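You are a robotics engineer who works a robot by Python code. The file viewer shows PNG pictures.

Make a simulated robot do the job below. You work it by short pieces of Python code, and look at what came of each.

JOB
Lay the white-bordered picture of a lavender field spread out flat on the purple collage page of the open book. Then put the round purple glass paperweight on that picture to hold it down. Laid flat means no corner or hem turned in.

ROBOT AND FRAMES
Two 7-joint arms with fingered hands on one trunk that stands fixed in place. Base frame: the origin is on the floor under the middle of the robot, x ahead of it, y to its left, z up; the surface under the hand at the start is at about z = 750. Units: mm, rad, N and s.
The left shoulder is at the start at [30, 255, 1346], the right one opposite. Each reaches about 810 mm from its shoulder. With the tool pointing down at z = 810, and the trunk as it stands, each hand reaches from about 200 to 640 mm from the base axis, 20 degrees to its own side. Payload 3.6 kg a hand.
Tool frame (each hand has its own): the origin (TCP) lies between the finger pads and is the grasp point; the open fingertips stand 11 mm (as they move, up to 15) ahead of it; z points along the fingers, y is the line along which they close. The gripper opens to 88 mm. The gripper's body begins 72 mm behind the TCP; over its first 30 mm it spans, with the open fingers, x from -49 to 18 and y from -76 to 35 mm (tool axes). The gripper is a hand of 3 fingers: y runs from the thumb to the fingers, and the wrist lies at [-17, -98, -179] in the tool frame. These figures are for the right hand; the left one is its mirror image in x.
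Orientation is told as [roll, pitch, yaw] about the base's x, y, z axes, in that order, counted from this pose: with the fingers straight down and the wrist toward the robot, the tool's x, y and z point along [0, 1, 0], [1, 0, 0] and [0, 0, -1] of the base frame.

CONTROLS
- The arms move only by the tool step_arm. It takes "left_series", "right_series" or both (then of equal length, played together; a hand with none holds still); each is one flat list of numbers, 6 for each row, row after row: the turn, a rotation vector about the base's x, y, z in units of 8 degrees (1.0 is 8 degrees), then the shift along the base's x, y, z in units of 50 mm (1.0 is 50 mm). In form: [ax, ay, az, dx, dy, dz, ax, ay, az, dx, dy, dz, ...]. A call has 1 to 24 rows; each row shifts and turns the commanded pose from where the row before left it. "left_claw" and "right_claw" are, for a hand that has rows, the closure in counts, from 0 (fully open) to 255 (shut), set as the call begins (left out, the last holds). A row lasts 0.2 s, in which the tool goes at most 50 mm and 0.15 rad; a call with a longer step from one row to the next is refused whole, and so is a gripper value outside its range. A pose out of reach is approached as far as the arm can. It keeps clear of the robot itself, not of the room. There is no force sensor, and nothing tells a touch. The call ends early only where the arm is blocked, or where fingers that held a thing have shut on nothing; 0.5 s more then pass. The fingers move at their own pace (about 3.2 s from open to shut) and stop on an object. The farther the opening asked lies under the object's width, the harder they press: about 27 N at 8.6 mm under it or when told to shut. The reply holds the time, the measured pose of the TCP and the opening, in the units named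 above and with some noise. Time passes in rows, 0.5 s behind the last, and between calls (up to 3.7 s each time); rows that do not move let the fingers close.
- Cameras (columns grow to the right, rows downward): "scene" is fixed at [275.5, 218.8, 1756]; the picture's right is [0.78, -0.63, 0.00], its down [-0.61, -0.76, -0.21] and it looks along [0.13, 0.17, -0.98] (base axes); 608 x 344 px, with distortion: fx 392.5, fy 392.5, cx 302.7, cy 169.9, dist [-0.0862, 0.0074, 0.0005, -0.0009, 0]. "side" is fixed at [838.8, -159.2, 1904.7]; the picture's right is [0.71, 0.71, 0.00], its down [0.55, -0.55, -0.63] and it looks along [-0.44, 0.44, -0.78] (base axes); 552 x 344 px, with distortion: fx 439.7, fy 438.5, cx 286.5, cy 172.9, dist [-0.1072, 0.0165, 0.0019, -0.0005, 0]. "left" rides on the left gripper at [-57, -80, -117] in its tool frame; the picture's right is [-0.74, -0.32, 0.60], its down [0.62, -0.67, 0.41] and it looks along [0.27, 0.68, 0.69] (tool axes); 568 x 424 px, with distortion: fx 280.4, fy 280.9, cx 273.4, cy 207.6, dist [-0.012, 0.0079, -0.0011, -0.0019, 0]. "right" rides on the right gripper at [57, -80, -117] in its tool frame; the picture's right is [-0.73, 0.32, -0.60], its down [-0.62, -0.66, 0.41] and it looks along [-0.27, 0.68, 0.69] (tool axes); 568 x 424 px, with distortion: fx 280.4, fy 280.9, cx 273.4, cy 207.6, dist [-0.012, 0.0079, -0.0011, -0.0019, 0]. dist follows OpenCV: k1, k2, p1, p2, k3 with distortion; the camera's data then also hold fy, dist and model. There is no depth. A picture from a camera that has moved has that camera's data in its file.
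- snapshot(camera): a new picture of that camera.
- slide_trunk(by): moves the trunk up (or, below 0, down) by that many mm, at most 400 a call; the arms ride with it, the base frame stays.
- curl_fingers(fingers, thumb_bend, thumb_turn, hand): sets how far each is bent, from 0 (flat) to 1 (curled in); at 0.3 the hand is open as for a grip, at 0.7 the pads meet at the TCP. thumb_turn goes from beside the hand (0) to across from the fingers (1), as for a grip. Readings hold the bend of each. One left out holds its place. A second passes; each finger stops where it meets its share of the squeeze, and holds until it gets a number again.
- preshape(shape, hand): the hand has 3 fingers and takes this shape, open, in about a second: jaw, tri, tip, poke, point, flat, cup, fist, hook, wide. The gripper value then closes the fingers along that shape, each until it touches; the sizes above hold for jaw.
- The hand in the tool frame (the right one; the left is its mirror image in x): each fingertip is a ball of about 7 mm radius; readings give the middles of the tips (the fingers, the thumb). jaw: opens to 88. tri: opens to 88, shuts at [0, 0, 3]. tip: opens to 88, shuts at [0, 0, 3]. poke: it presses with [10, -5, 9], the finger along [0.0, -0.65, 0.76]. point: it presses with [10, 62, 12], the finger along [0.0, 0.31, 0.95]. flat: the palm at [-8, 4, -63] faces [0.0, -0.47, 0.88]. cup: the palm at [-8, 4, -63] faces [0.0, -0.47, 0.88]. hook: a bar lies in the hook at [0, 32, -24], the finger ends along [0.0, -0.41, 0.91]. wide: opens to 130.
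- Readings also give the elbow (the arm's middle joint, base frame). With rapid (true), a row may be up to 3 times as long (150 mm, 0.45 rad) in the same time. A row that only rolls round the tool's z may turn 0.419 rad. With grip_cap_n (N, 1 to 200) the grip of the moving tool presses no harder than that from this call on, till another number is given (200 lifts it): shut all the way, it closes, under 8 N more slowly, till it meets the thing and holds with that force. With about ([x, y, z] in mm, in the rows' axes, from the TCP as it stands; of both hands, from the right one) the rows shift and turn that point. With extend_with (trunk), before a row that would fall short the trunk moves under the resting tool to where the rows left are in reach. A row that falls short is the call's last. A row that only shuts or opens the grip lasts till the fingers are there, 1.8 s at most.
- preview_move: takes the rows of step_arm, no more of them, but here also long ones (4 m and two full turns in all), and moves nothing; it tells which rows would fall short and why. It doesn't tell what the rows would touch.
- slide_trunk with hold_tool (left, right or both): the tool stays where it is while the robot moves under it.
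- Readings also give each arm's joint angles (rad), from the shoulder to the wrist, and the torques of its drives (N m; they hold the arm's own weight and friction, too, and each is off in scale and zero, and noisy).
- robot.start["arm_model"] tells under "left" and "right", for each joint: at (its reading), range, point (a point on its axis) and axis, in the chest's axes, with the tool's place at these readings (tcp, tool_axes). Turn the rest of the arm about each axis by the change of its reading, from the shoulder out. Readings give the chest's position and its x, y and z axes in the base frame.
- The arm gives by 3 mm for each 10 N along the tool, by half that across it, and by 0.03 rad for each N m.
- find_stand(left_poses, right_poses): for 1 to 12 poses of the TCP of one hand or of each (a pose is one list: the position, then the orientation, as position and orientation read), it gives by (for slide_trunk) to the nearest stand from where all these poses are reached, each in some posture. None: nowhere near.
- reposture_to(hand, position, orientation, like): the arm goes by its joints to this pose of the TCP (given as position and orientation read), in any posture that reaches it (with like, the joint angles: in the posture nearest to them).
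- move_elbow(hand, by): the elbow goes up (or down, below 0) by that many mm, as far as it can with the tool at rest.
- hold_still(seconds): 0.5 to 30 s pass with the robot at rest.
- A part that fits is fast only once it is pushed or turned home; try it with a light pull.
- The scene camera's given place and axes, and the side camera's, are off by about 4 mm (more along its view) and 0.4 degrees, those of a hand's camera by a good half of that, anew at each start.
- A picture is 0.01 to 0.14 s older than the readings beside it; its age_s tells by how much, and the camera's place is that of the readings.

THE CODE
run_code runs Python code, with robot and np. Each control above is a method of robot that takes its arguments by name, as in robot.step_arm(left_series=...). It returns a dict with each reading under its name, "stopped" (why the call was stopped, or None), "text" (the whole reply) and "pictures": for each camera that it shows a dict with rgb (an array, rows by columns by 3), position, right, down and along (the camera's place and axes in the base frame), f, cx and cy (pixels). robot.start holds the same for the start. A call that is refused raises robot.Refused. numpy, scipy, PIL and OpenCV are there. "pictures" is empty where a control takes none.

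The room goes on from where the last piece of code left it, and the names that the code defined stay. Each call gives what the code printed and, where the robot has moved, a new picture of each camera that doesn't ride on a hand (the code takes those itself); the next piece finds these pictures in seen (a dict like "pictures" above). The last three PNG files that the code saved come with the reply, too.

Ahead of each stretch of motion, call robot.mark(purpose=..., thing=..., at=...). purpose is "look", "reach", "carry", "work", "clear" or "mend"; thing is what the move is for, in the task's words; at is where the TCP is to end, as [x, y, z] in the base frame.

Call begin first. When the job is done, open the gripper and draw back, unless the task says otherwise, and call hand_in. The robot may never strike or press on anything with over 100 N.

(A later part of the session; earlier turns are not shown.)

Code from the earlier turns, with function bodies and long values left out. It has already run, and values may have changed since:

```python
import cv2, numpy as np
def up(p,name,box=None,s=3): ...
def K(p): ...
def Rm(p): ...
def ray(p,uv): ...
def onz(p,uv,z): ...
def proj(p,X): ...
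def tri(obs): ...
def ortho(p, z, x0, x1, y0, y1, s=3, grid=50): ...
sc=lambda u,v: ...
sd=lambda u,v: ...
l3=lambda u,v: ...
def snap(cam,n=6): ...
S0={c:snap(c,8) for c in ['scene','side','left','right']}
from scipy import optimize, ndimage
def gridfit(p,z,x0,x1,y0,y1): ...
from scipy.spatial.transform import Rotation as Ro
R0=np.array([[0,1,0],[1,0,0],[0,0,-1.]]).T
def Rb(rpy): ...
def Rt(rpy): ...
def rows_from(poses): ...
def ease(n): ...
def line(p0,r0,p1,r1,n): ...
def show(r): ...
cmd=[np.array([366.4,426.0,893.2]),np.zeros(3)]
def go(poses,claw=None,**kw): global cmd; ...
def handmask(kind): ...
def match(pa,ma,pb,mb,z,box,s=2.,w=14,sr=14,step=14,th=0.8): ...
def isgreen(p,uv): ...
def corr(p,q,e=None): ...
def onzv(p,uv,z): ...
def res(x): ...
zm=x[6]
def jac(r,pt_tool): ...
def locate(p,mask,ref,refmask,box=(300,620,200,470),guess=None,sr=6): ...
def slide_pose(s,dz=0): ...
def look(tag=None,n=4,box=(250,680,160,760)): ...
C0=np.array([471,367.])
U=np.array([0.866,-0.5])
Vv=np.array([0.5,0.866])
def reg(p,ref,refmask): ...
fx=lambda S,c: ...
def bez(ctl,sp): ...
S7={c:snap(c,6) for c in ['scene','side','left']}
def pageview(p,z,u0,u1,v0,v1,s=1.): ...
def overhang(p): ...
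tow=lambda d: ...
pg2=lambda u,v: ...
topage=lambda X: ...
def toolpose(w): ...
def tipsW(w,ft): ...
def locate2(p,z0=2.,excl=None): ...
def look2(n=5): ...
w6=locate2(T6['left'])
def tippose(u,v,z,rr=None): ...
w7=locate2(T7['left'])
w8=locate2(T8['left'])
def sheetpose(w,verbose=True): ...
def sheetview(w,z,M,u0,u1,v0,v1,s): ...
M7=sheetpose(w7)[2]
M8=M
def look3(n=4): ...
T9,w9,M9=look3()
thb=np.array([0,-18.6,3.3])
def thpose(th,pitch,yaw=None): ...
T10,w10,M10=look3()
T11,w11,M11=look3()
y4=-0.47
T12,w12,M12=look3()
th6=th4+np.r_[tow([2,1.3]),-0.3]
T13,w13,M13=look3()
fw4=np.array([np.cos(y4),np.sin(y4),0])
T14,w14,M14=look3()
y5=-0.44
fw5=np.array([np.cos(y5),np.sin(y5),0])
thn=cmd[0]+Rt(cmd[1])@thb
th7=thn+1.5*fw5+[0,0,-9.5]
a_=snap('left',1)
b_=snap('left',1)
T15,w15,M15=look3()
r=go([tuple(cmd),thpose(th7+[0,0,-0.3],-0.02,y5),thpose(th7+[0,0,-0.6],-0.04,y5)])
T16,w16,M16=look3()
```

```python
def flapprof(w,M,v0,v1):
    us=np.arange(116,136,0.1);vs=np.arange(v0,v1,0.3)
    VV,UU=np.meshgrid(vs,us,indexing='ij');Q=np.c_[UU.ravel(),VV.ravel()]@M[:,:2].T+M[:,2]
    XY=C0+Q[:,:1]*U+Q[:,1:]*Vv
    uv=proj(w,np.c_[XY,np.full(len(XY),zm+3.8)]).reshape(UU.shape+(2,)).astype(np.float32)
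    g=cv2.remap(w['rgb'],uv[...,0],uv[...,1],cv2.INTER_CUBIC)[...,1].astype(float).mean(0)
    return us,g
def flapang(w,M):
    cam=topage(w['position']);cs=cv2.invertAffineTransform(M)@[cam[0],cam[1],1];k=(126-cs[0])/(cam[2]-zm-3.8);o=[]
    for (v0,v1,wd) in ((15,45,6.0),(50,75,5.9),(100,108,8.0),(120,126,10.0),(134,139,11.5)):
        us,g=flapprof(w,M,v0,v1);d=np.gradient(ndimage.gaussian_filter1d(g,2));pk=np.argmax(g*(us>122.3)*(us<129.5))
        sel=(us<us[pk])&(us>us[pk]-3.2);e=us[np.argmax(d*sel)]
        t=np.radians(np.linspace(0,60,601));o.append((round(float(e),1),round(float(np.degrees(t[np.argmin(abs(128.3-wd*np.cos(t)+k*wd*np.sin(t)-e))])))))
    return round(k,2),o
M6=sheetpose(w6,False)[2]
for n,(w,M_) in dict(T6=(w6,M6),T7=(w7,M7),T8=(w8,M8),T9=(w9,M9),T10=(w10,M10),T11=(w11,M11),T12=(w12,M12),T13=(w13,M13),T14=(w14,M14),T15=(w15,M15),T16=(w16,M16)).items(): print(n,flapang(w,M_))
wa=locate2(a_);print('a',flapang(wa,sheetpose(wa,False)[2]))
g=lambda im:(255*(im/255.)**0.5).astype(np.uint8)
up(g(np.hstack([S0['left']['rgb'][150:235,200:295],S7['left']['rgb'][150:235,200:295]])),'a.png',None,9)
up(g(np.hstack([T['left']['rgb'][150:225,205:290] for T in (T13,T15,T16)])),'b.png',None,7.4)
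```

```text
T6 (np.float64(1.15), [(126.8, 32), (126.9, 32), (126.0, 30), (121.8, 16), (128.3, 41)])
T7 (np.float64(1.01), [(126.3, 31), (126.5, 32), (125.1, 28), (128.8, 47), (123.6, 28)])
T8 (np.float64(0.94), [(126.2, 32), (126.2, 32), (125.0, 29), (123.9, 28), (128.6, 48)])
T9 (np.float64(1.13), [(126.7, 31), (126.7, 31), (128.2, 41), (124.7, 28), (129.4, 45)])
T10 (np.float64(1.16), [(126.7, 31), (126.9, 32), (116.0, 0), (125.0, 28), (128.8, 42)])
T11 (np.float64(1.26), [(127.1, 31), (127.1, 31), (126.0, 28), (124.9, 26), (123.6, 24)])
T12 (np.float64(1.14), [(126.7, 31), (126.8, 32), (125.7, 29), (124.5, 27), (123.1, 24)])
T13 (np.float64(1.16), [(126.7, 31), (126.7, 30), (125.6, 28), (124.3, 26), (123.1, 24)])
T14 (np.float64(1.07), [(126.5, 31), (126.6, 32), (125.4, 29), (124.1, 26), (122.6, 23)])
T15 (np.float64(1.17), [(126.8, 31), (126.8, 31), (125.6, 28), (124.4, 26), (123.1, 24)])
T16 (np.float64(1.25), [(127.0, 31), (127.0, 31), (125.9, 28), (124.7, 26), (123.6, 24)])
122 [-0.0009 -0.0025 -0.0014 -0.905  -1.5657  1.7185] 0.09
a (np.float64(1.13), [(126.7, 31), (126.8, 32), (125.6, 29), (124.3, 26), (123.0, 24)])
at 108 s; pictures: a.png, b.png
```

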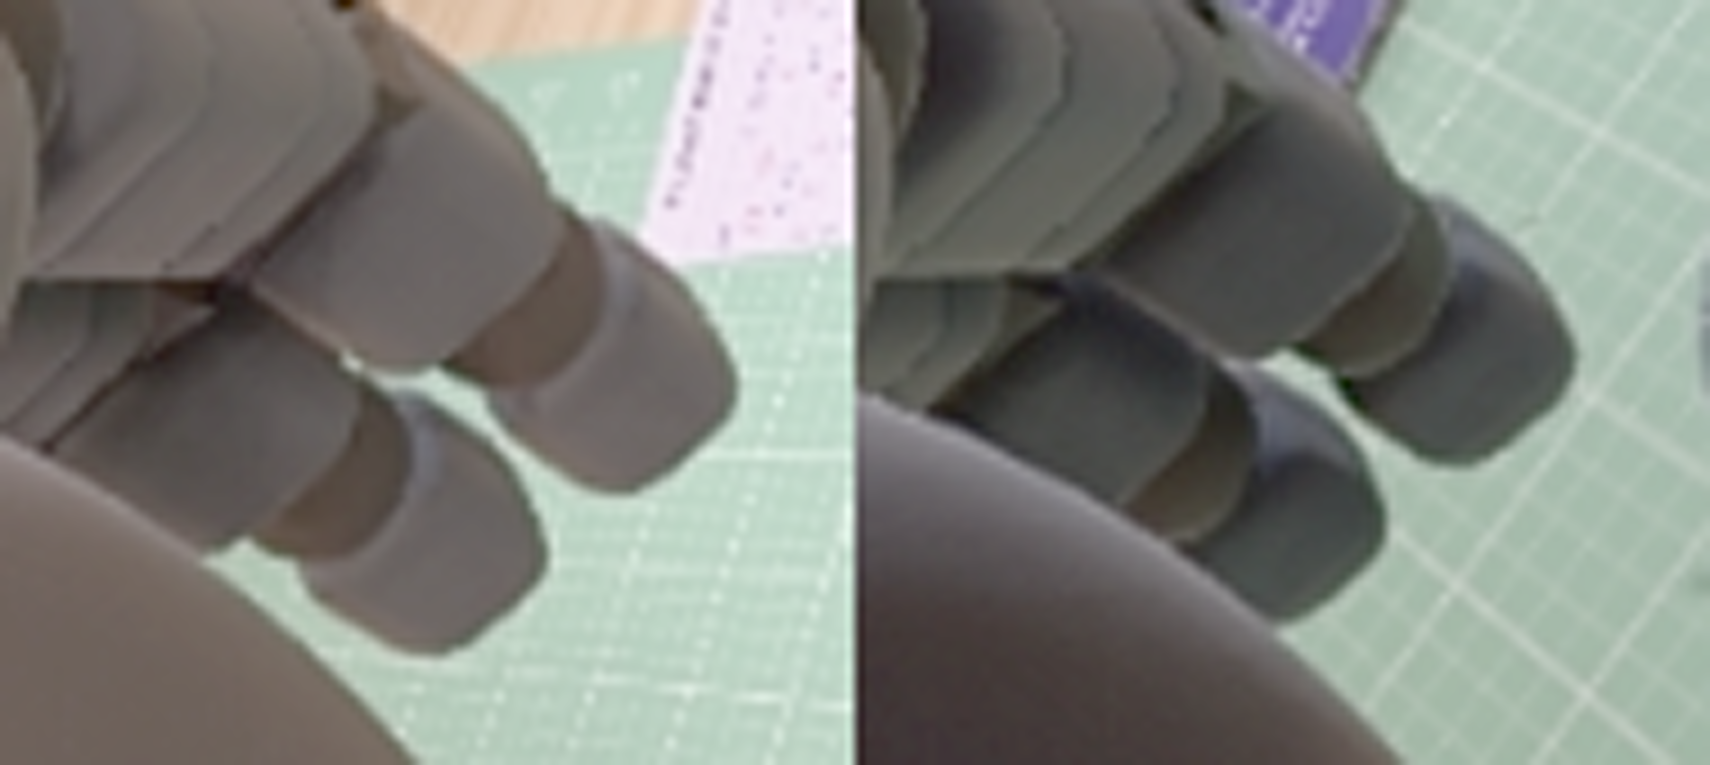

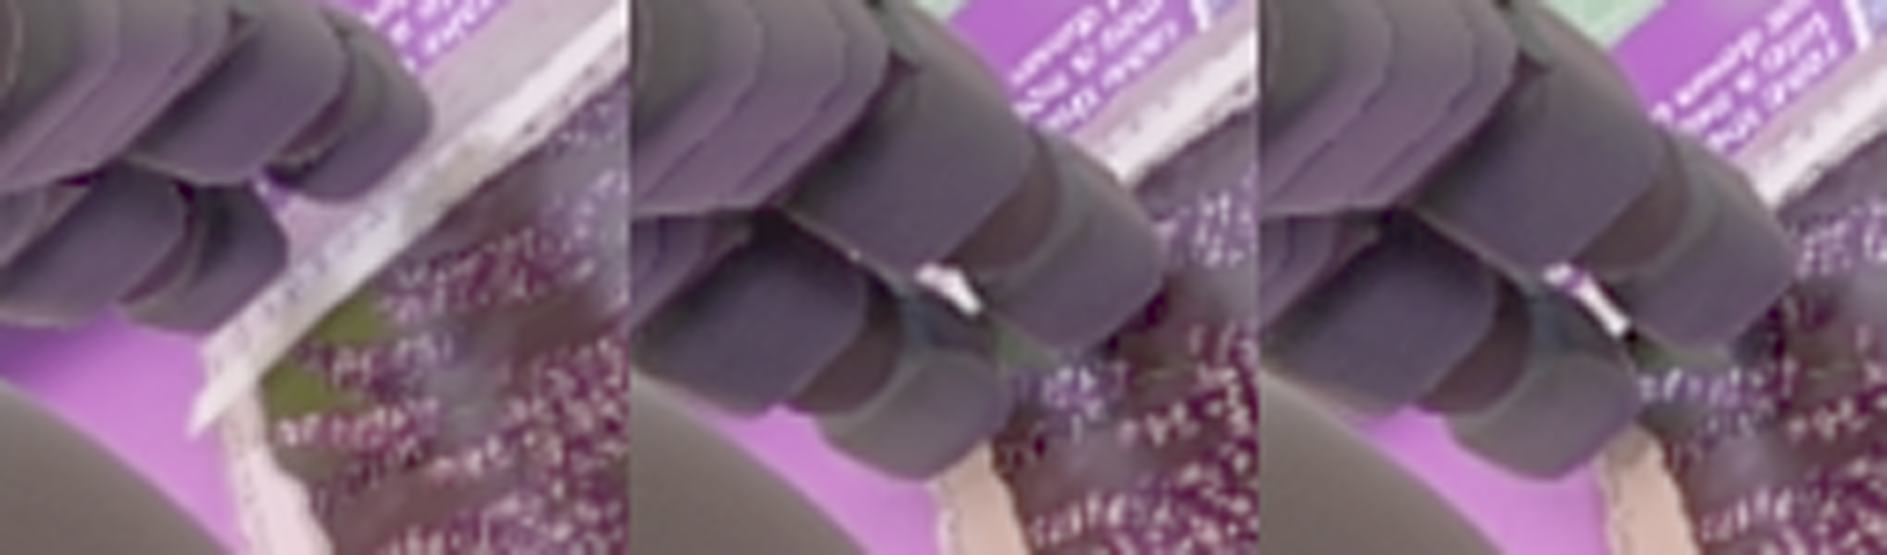

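```python
y6=-0.47;fw6=np.array([np.cos(y6),np.sin(y6),0])
off=cmd[0]-toolpose(w16)[0]
tc=np.r_[pg2(*(M16@[103.5,153,1]))+off[:2]-38.5*fw6[:2],771.5];rr=np.array([0,-0.025,y6])
r=go([tuple(cmd),(cmd[0]+[0,0,6.5],cmd[1])])
r=robot.curl_fingers(fingers=0.42,thumb_bend=0.55,thumb_turn=1.0,hand='left');show(r)
ps=line(*cmd,tc,rr,3)
pv=robot.preview_move(left_series=rows_from(ps+[(tc-[0,0,6],rr)]))['text'];print(pv);assert pv.startswith('every row')
r=go(ps)
_=snap('left',2)
T17,w17,M17=look3();print(flapang(w17,M17),Ro.from_matrix(toolpose(w17)[1]@R0.T).as_euler('xyz'))
```

```text
None {'time_s': 108.4, 'left_position': [474.6, 602.9, 772.1], 'left_orientation': [0.002, -0.039, -0.439], 'left_gripper_width': 57.8, 'left_shape': 'fingers', 'left_bend': [0.25, 0.61, 1.0], 'left_fingertips': [[-9.5, 57.7, 2.0], [9.7, 57.8, 1.9], [-1.2, -14.1, 0.6]], 'left_joint angles': [0.471, 0.922, -0.131, 0.808, 1.578, -1.033, -1.213], 'left_joint torques': [8.44, 10.16, 3.9, 2.73, 0.5, 0.06, 0.0], 'left_elbow': [155.8, 500.8, 1030.3], 'chest position': [43.3, 2.1, 1194.6]}
cmd [476.4 604.3 772.3] [ 0.   -0.04 -0.44] err [-1.8 -1.4 -0.2]
tips [[522.8, 569.8, 772.3], [531.1, 587.1, 772.5], [461.4, 607.8, 770.9]]
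None {'time_s': 109.6, 'left_position': [474.9, 602.8, 772.1], 'left_orientation': [0.003, -0.041, -0.44], 'left_gripper_width': 48.9, 'left_shape': 'fingers', 'left_bend': [0.42, 0.51, 1.0], 'left_fingertips': [[-10.8, 38.7, 3.6], [9.4, 38.8, 2.6], [0.2, -24.9, 1.8]], 'left_joint angles': [0.473, 0.92, -0.131, 0.808, 1.578, -1.033, -1.215], 'left_joint torques': [7.69, 10.53, 3.9, 3.0, 0.47, 0.06, 0.03], 'left_elbow': [157.2, 499.9, 1028.0], 'chest position': [43.3, 2.1, 1194.6]}
every row is in reach
left fingertips at the last pose, as now bent (base frame): [[516.0, 561.0, 764.0], [525.0, 579.0, 764.0], [463.0, 599.0, 764.0]]
None {'time_s': 110.6, 'left_position': [486.5, 586.6, 772.6], 'left_orientation': [0.004, -0.023, -0.469], 'left_gripper_width': 48.6, 'left_shape': 'fingers', 'left_bend': [0.42, 0.52, 1.0], 'left_fingertips': [[-9.5, 38.0, 4.0], [10.5, 37.9, 3.5], [0.2, -24.9, 1.8]], 'left_joint angles': [0.492, 0.906, -0.166, 0.841, 1.538, -1.033, -1.173], 'left_joint torques': [8.64, 9.88, 3.81, 2.63, 0.47, 0.14, 0.04], 'left_elbow': [159.0, 498.7, 1025.0], 'chest position': [43.3, 2.0, 1194.6]}
cmd [486.3 588.2 771.5] [ 0.    -0.025 -0.47 ] err [ 0.2 -1.6  1.1]
tips [[516.2, 560.9, 769.4], [525.1, 578.8, 770.0], [464.4, 598.0, 770.2]]
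161 [-0.0007 -0.0036  0.0004  0.2989 -1.3643  1.5085] 0.09
n 1996 centre [-98.19 136.31] deg -2.4 scale 0.9969
tips in sheet frame [[104.03, 142.7, 768.93], [101.94, 162.65, 769.5], [40.24, 146.17, 769.66]] TCP [485.08 584.64 772.05]
(np.float64(1.06), [(126.5, 32), (126.6, 32), (125.4, 29), (124.0, 26), (122.7, 24)]) [ 0.00367696 -0.02392807 -0.46709876]
at 111 s; pictures: scene, side, a.png, b.png, c.png
```

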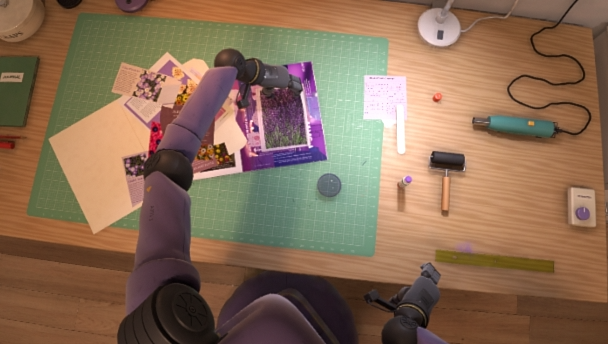

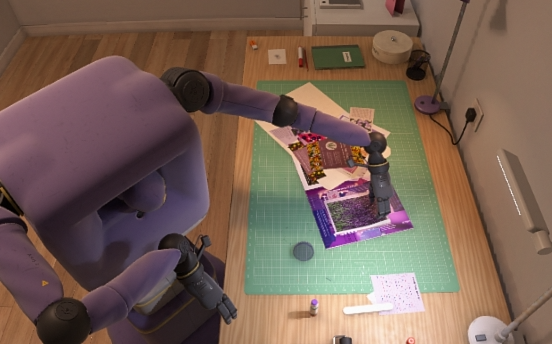

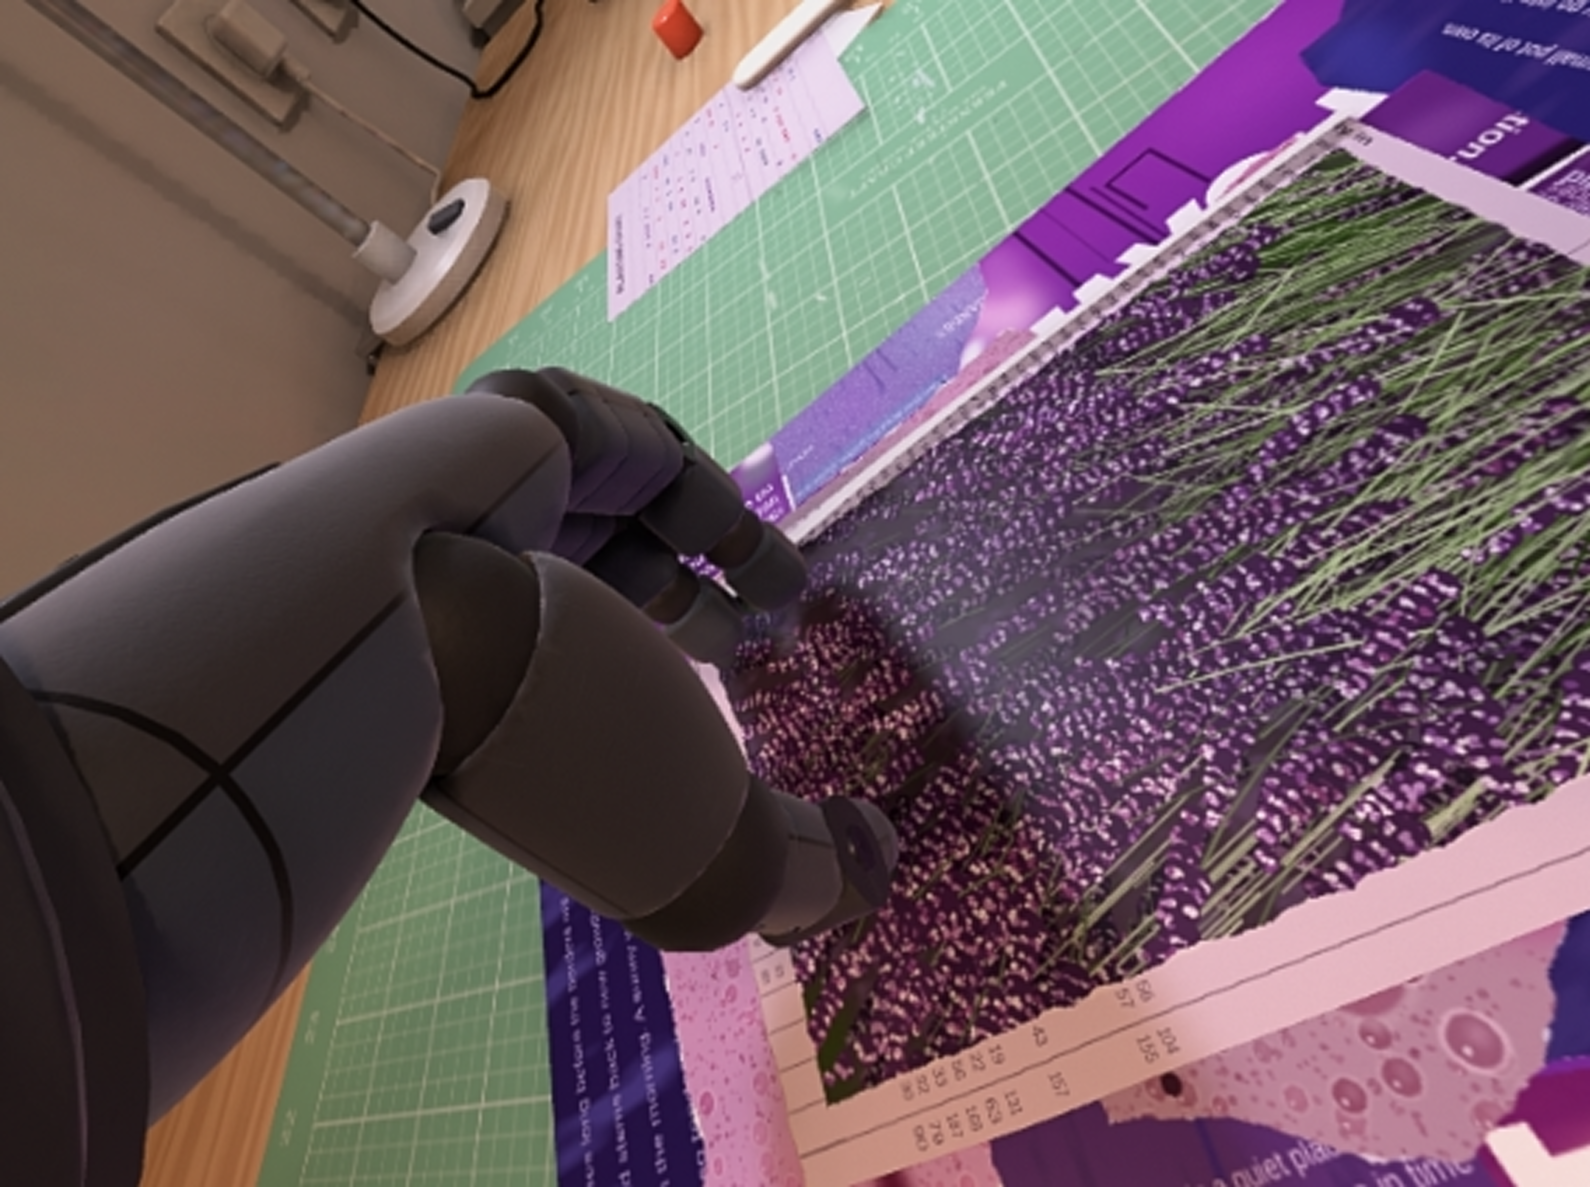

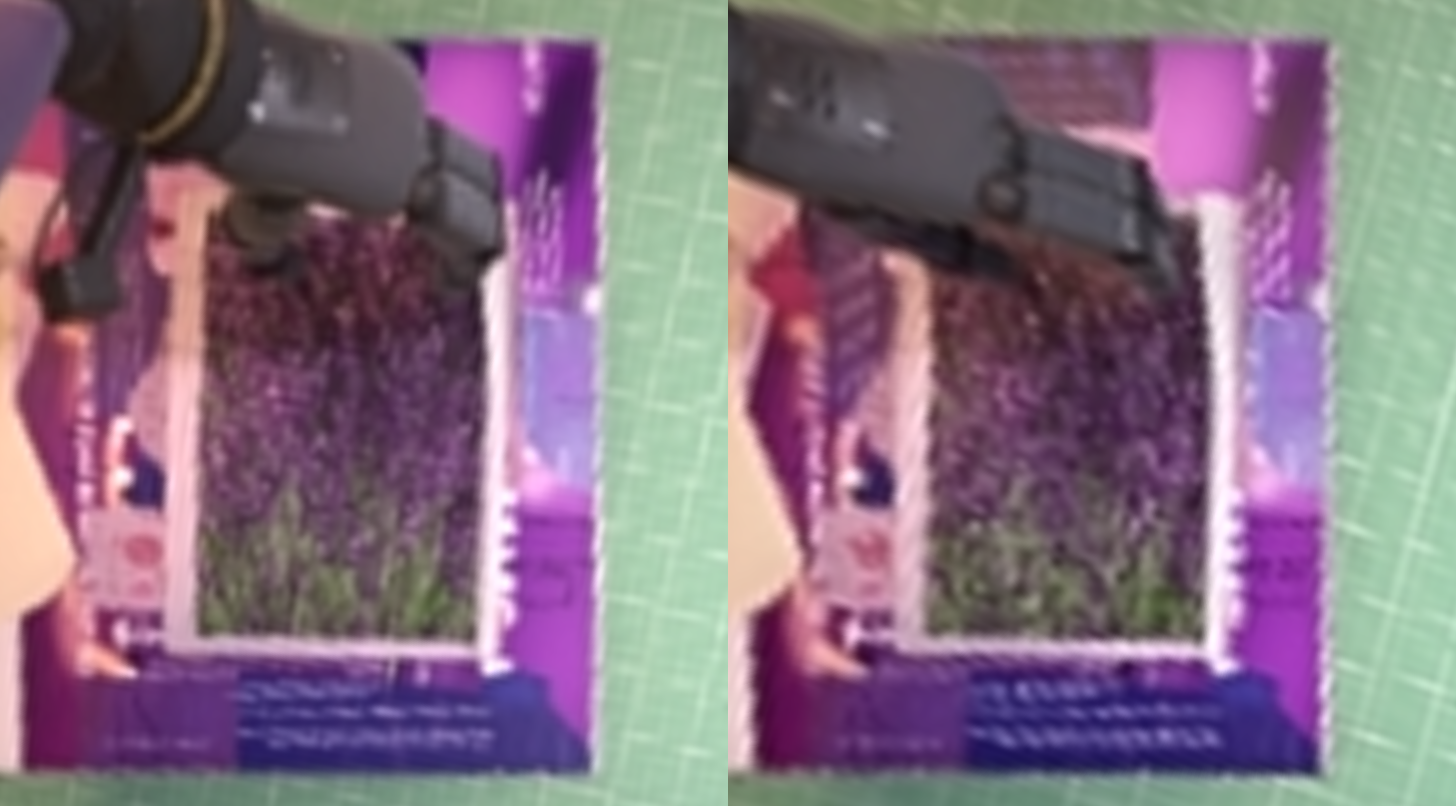

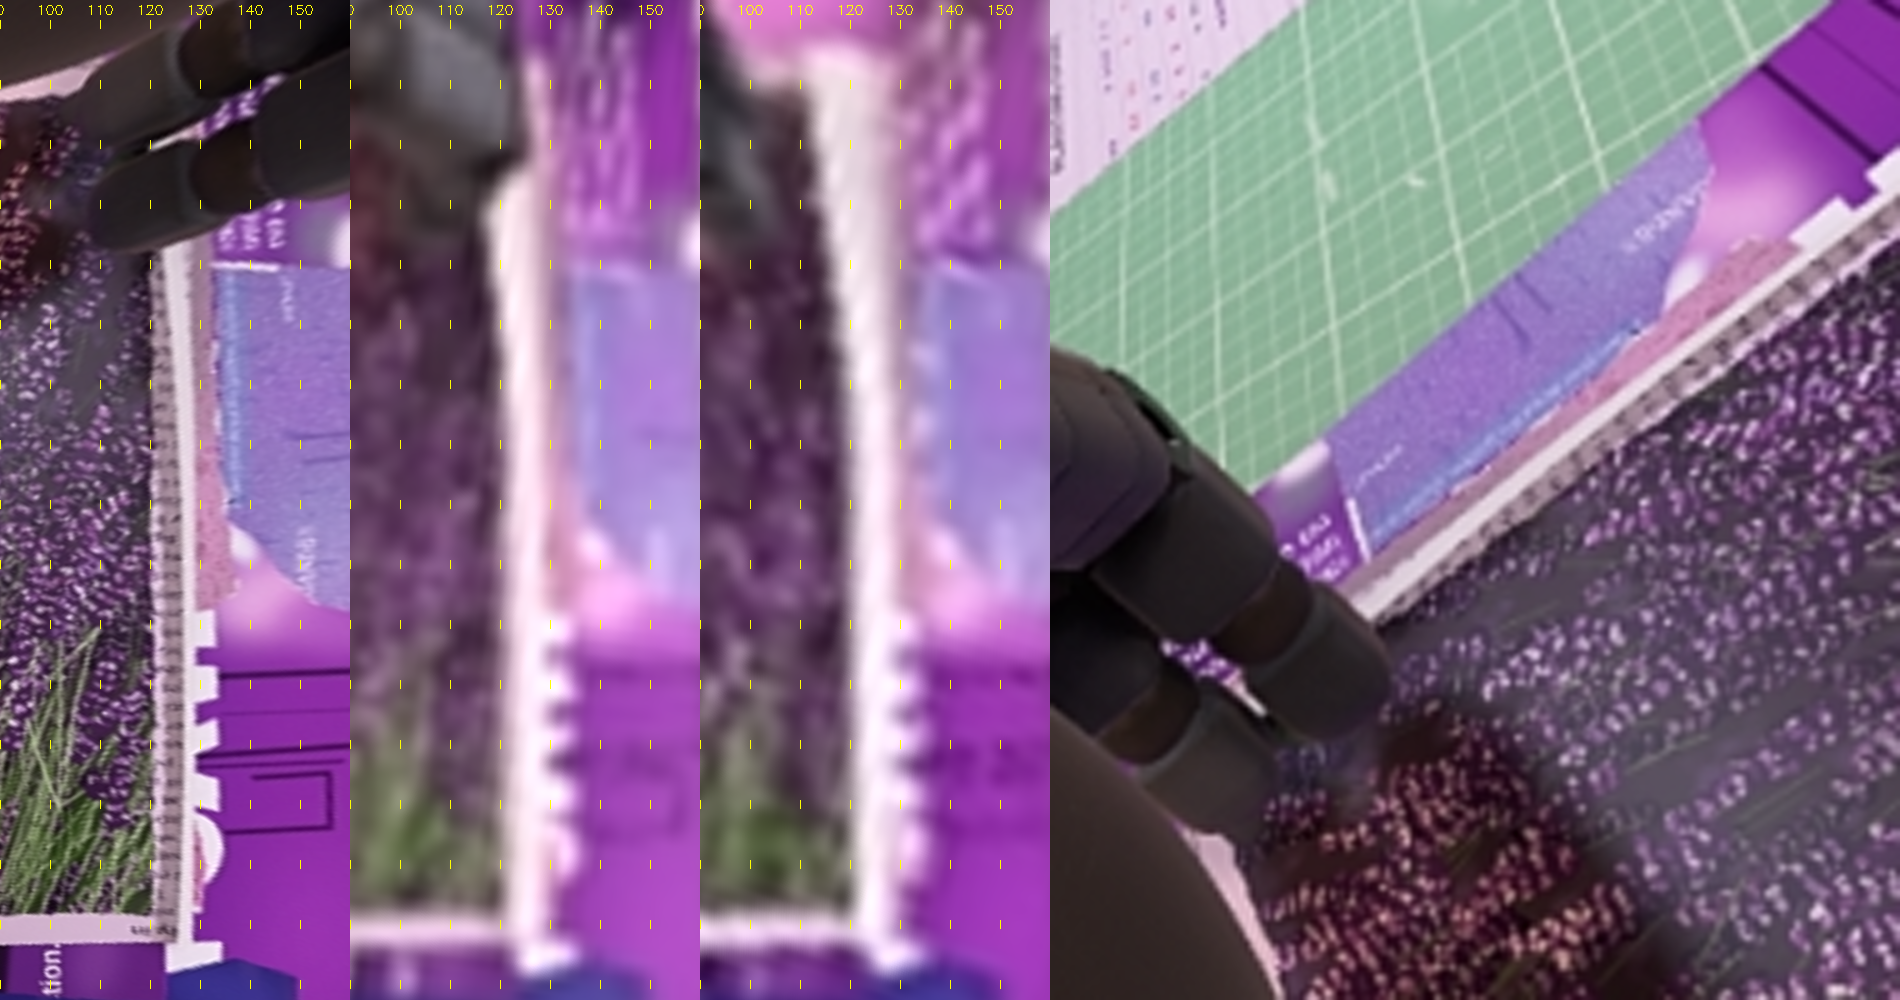

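```python
rr=np.array([-0.003,-0.035,y6])
r=go([tuple(cmd),(cmd[0]-[0,0,3.5],(cmd[1]+rr)/2),(cmd[0]-[0,0,5.2],rr)])
a_=snap('left',1)
r=robot.curl_fingers(fingers=0.34,thumb_bend=0.54,thumb_turn=1.0,hand='left');show(r)
b_=snap('left',1);_=snap('left',2)
T18,w18,M18=look3();print(flapang(w18,M18),Ro.from_matrix(toolpose(w18)[1]@R0.T).as_euler('xyz'))
up(g(np.hstack([p['rgb'][130:250,215:330] for p in (a_,b_,T18['left'])])),'b.png',None,5.4)
```

```text
None {'time_s': 111.5, 'left_position': [484.2, 587.6, 767.7], 'left_orientation': [0.001, -0.031, -0.466], 'left_gripper_width': 48.2, 'left_shape': 'fingers', 'left_bend': [0.42, 0.52, 1.0], 'left_fingertips': [[-9.5, 38.0, 4.0], [10.5, 37.9, 3.5], [0.2, -24.9, 1.8]], 'left_joint angles': [0.503, 0.895, -0.162, 0.812, 1.546, -1.035, -1.201], 'left_joint torques': [7.81, 9.55, 3.09, 2.74, 0.12, 0.03, 0.03], 'left_elbow': [162.2, 495.3, 1022.1], 'chest position': [43.1, 1.8, 1194.6]}
cmd [486.3 588.2 766.3] [-0.003 -0.035 -0.47 ] err [-2.1 -0.6  1.4]
tips [[514.0, 562.0, 764.9], [522.9, 579.9, 765.4], [462.1, 598.9, 765.1]]
None {'time_s': 112.7, 'left_position': [484.6, 588.4, 769.3], 'left_orientation': [-0.004, -0.036, -0.467], 'left_gripper_width': 56.2, 'left_shape': 'fingers', 'left_bend': [0.34, 0.52, 1.0], 'left_fingertips': [[-10.7, 47.6, 4.9], [10.0, 47.5, 4.7], [-1.3, -23.6, 2.5]], 'left_joint angles': [0.51, 0.892, -0.159, 0.799, 1.55, -1.04, -1.211], 'left_joint torques': [7.75, 8.95, 2.77, 3.11, 0.32, -0.06, 0.08], 'left_elbow': [165.4, 494.6, 1021.8], 'chest position': [43.0, 1.8, 1194.6]}
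150 [-0.0006 -0.0028 -0.0011 -0.7798 -0.6889 -0.0206] 0.09
n 1841 centre [-96.9  135.63] deg -3.72 scale 0.9978
tips in sheet frame [[110.66, 145.31, 765.56], [108.04, 165.89, 765.69], [38.65, 145.97, 765.35]] TCP [485.32 585.95 768.7 ]
(np.float64(1.12), [(126.6, 31), (126.7, 31), (125.5, 28), (124.2, 26), (123.0, 24)]) [-0.00287099 -0.03630136 -0.46651842]
at 113 s; pictures: scene, side, a.png, c.png, b.png
```

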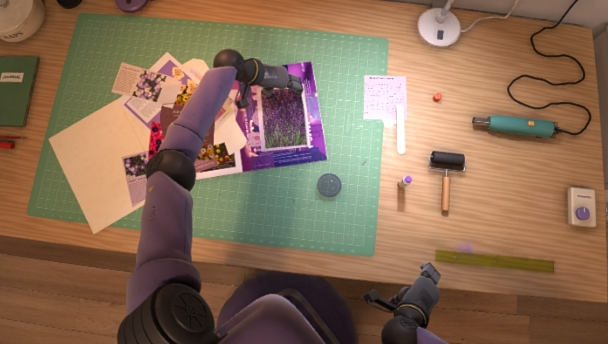

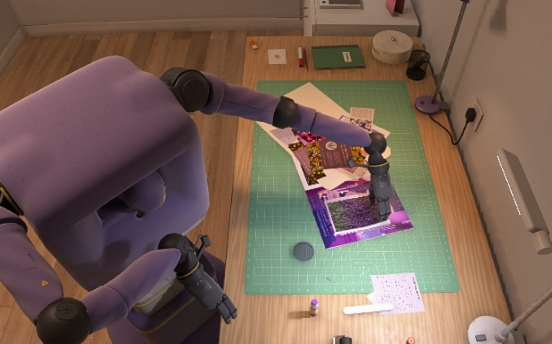

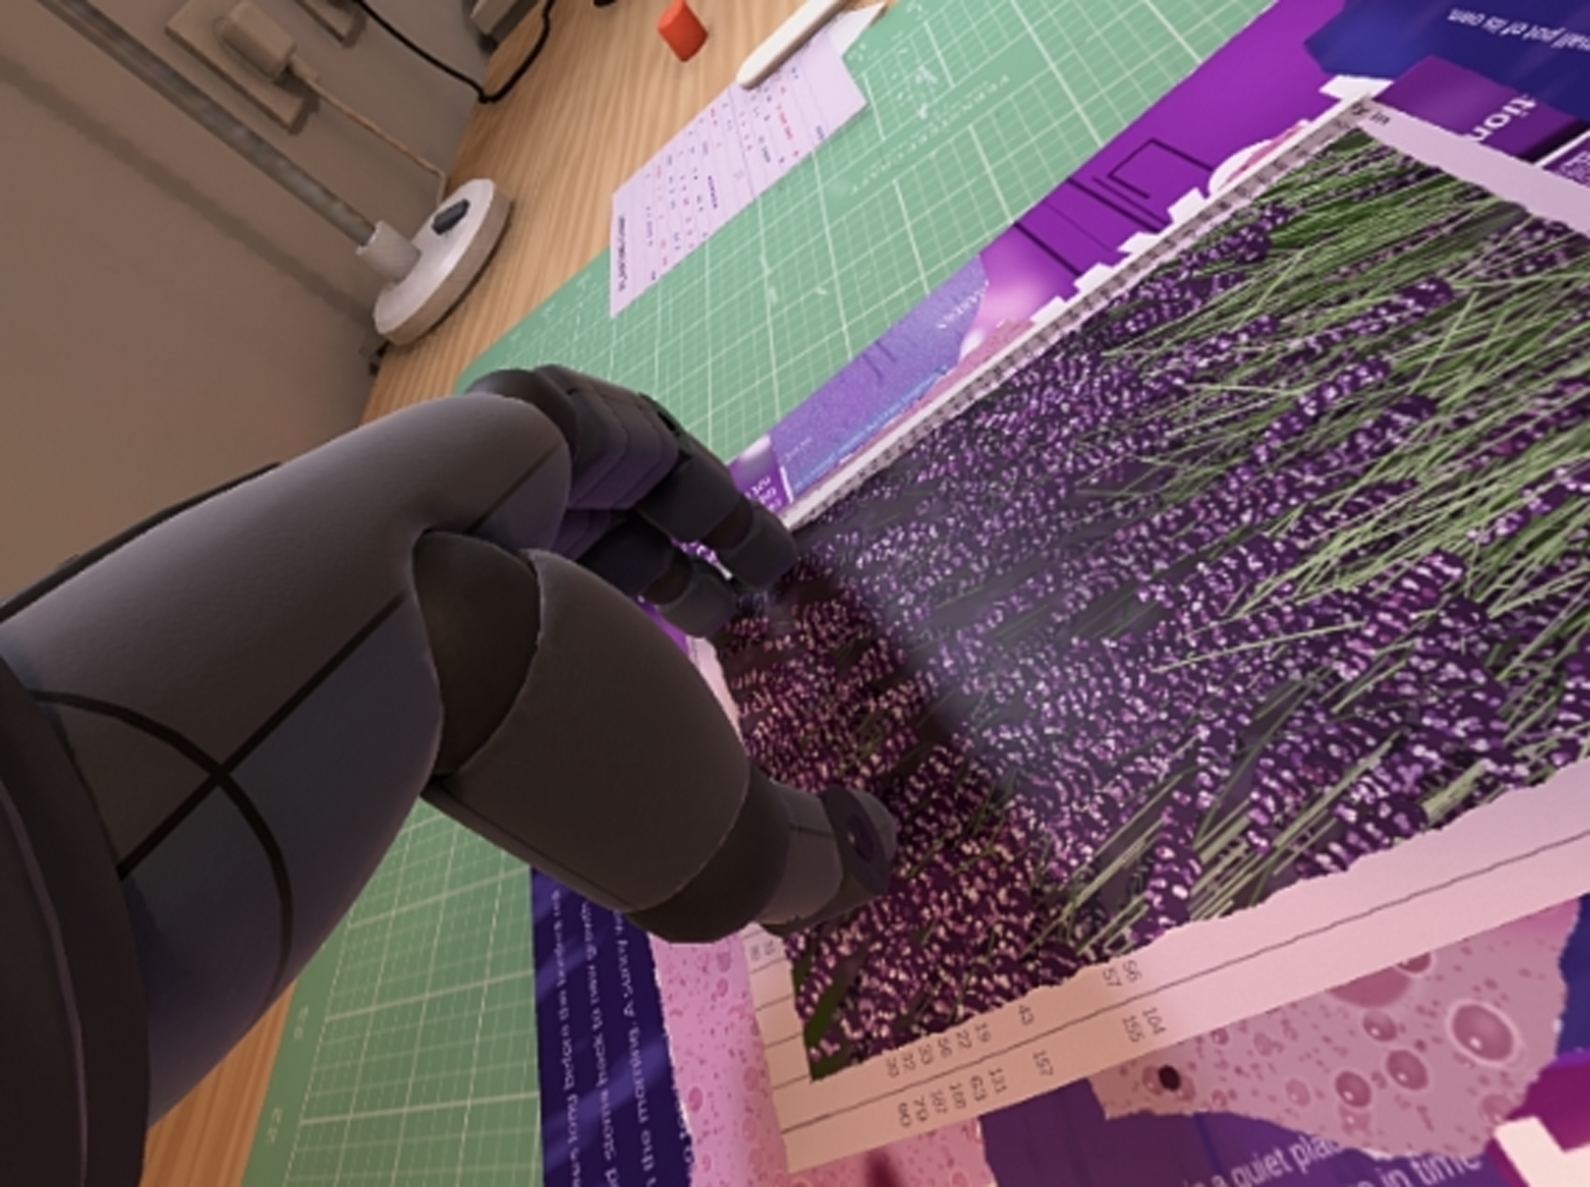

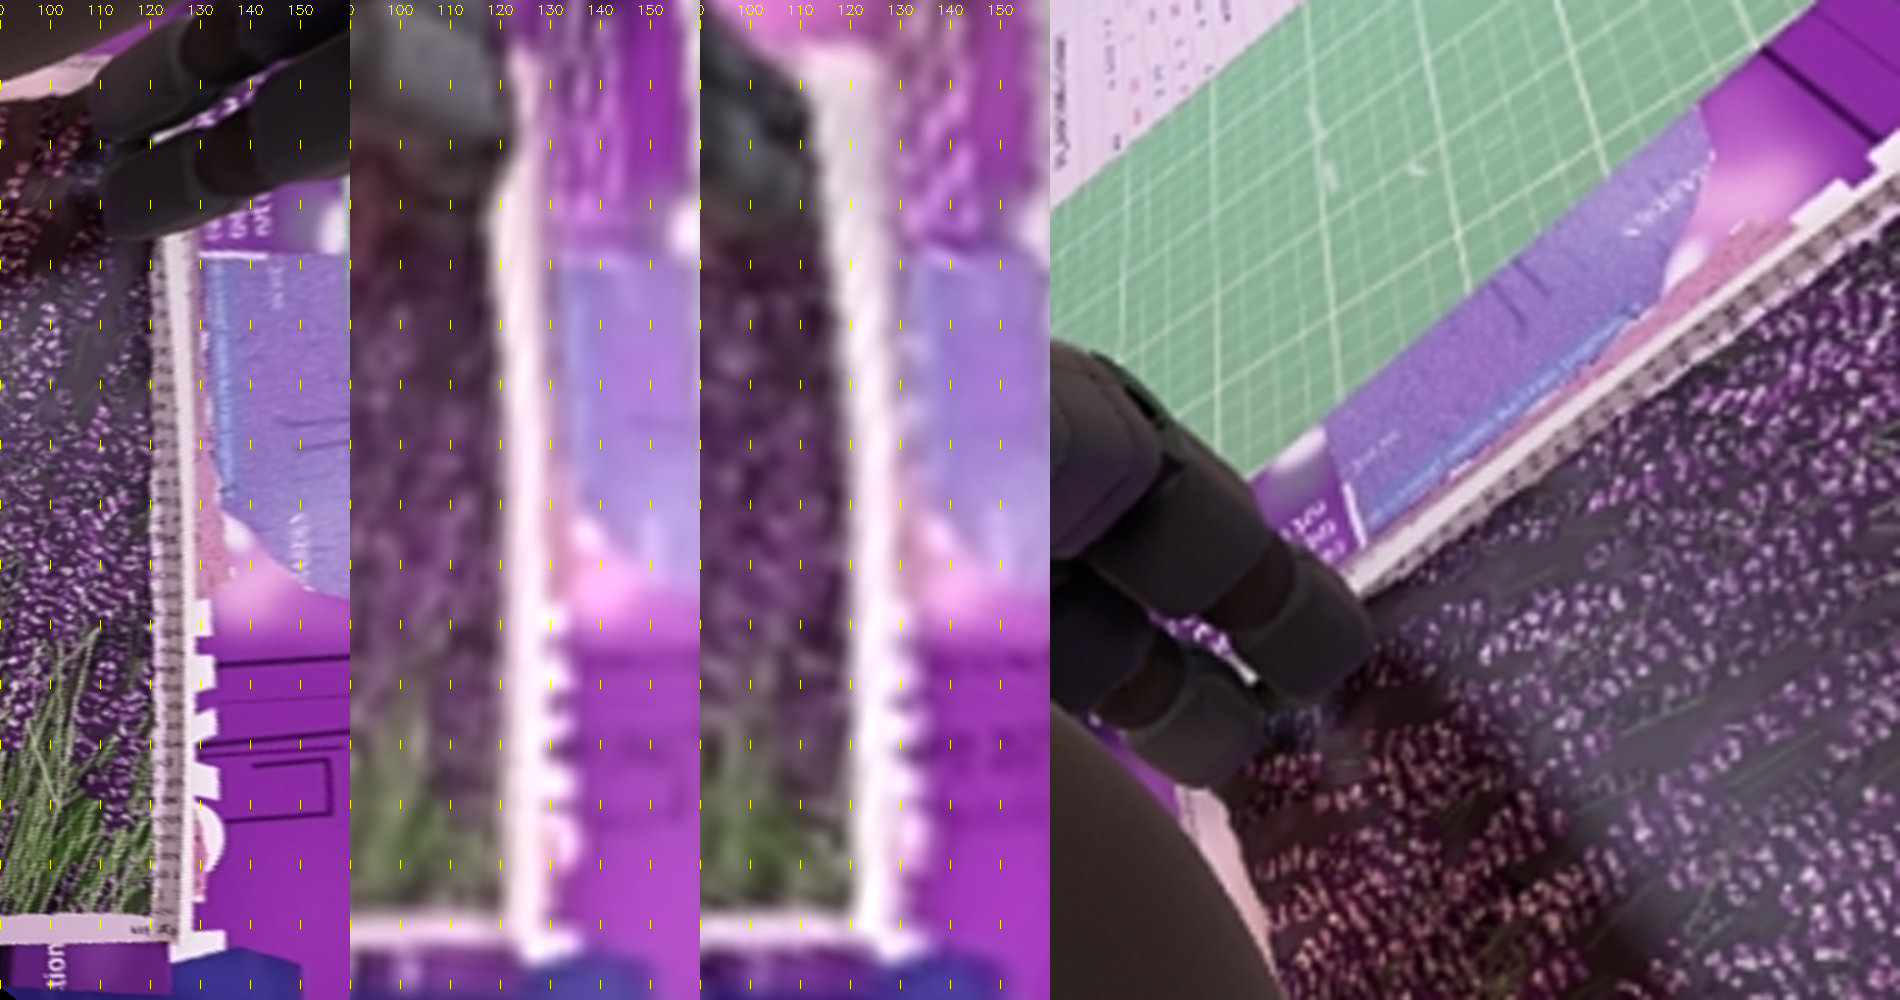

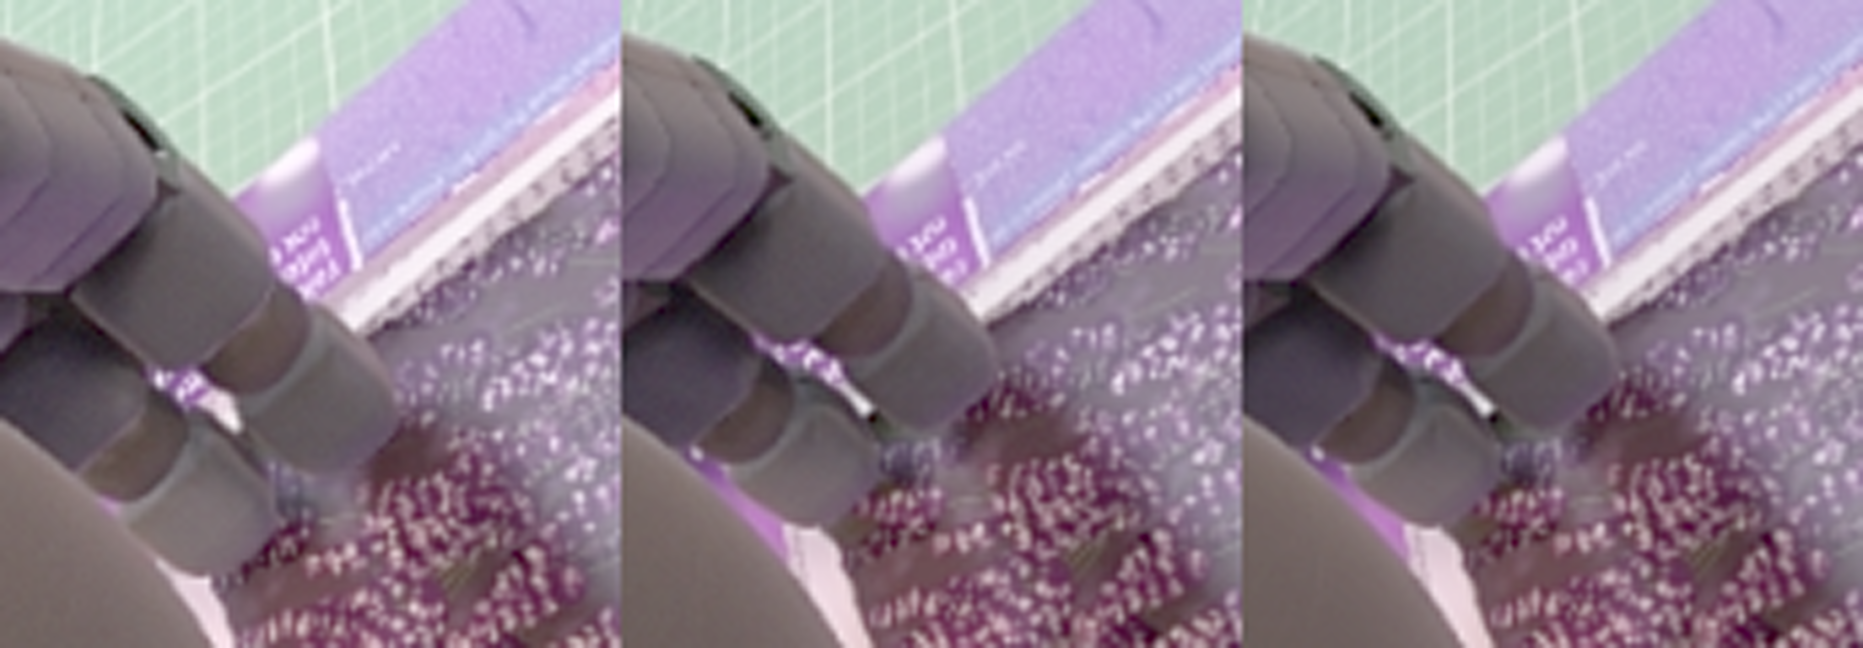

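```python
thb=np.array([0,-24,12.]);th8=cmd[0]+Rt(cmd[1])@thb
def thpose(th,pitch,yaw=None):
    rr=np.array([-0.003,pitch,y6 if yaw is None else yaw]);return (th-Rt(rr)@thb,rr)
th8=th8+[0,0,0.5]
r=go([tuple(cmd),thpose(th8,-0.008)])
a_=snap('left',1)
r=robot.curl_fingers(fingers=0.29,thumb_bend=0.54,thumb_turn=1.0,hand='left');show(r)
b_=snap('left',1);_=snap('left',2)
T19,w19,M19=look3();print(flapang(w19,M19),Ro.from_matrix(toolpose(w19)[1]@R0.T).as_euler('xyz'))
wa=locate2(a_);print('a',flapang(wa,sheetpose(wa)[2]))
up(g(np.hstack([p['rgb'][130:250,215:330] for p in (a_,b_,T19['left'])])),'b.png',None,5.4)
```

```text
None {'time_s': 113.7, 'left_position': [485.1, 587.9, 767.0], 'left_orientation': [-0.001, -0.003, -0.468], 'left_gripper_width': 61.1, 'left_shape': 'fingers', 'left_bend': [0.34, 0.5, 1.0], 'left_fingertips': [[-10.7, 47.6, 4.9], [10.0, 47.5, 4.7], [2.5, -27.9, 0.4]], 'left_joint angles': [0.524, 0.894, -0.183, 0.801, 1.522, -1.044, -1.185], 'left_joint torques': [8.71, 9.66, 3.54, 2.68, 0.37, -0.04, 0.0], 'left_elbow': [169.9, 495.6, 1022.9], 'chest position': [43.3, 2.1, 1194.5]}
cmd [486.6 588.1 766.2] [-0.003 -0.008 -0.47 ] err [-1.5 -0.2  0.8]
tips [[522.8, 556.9, 762.3], [532.0, 575.4, 762.4], [461.3, 602.7, 766.5]]
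None {'time_s': 115.0, 'left_position': [485.0, 587.1, 766.6], 'left_orientation': [-0.001, -0.003, -0.468], 'left_gripper_width': 69.0, 'left_shape': 'fingers', 'left_bend': [0.28, 0.5, 1.0], 'left_fingertips': [[-10.3, 54.0, 2.6], [9.8, 53.7, 3.2], [0.8, -29.3, 0.8]], 'left_joint angles': [0.522, 0.894, -0.183, 0.805, 1.522, -1.044, -1.183], 'left_joint torques': [7.95, 9.58, 4.22, 2.87, 0.56, 0.15, 0.01], 'left_elbow': [169.9, 495.6, 1022.9], 'chest position': [43.4, 2.1, 1194.5]}
147 [ 0.0006 -0.0025 -0.0006 -0.0353 -1.0671  1.6989] 0.1
n 1970 centre [-104.01  138.24] deg -2.78 scale 0.9962
tips in sheet frame [[125.42, 142.77, 764.79], [123.03, 162.8, 764.16], [41.09, 145.17, 765.98]] TCP [485.26 585.28 766.99]
(np.float64(1.03), [(124.5, 18), (124.7, 19), (120.7, 3), (120.6, 12), (127.5, 42)]) [-0.00128518 -0.00718432 -0.46818748]
150 [ 0.0013 -0.0021 -0.0021 -1.5752 -1.8751  1.1399] 0.11
n 1464 centre [-103.58  138.02] deg -4.5 scale 1.0042
a (np.float64(1.03), [(123.7, 12), (122.4, 0), (127.4, 40), (128.3, 44), (125.7, 35)])
at 115 s; pictures: scene, side, a.png, c.png, b.png
```

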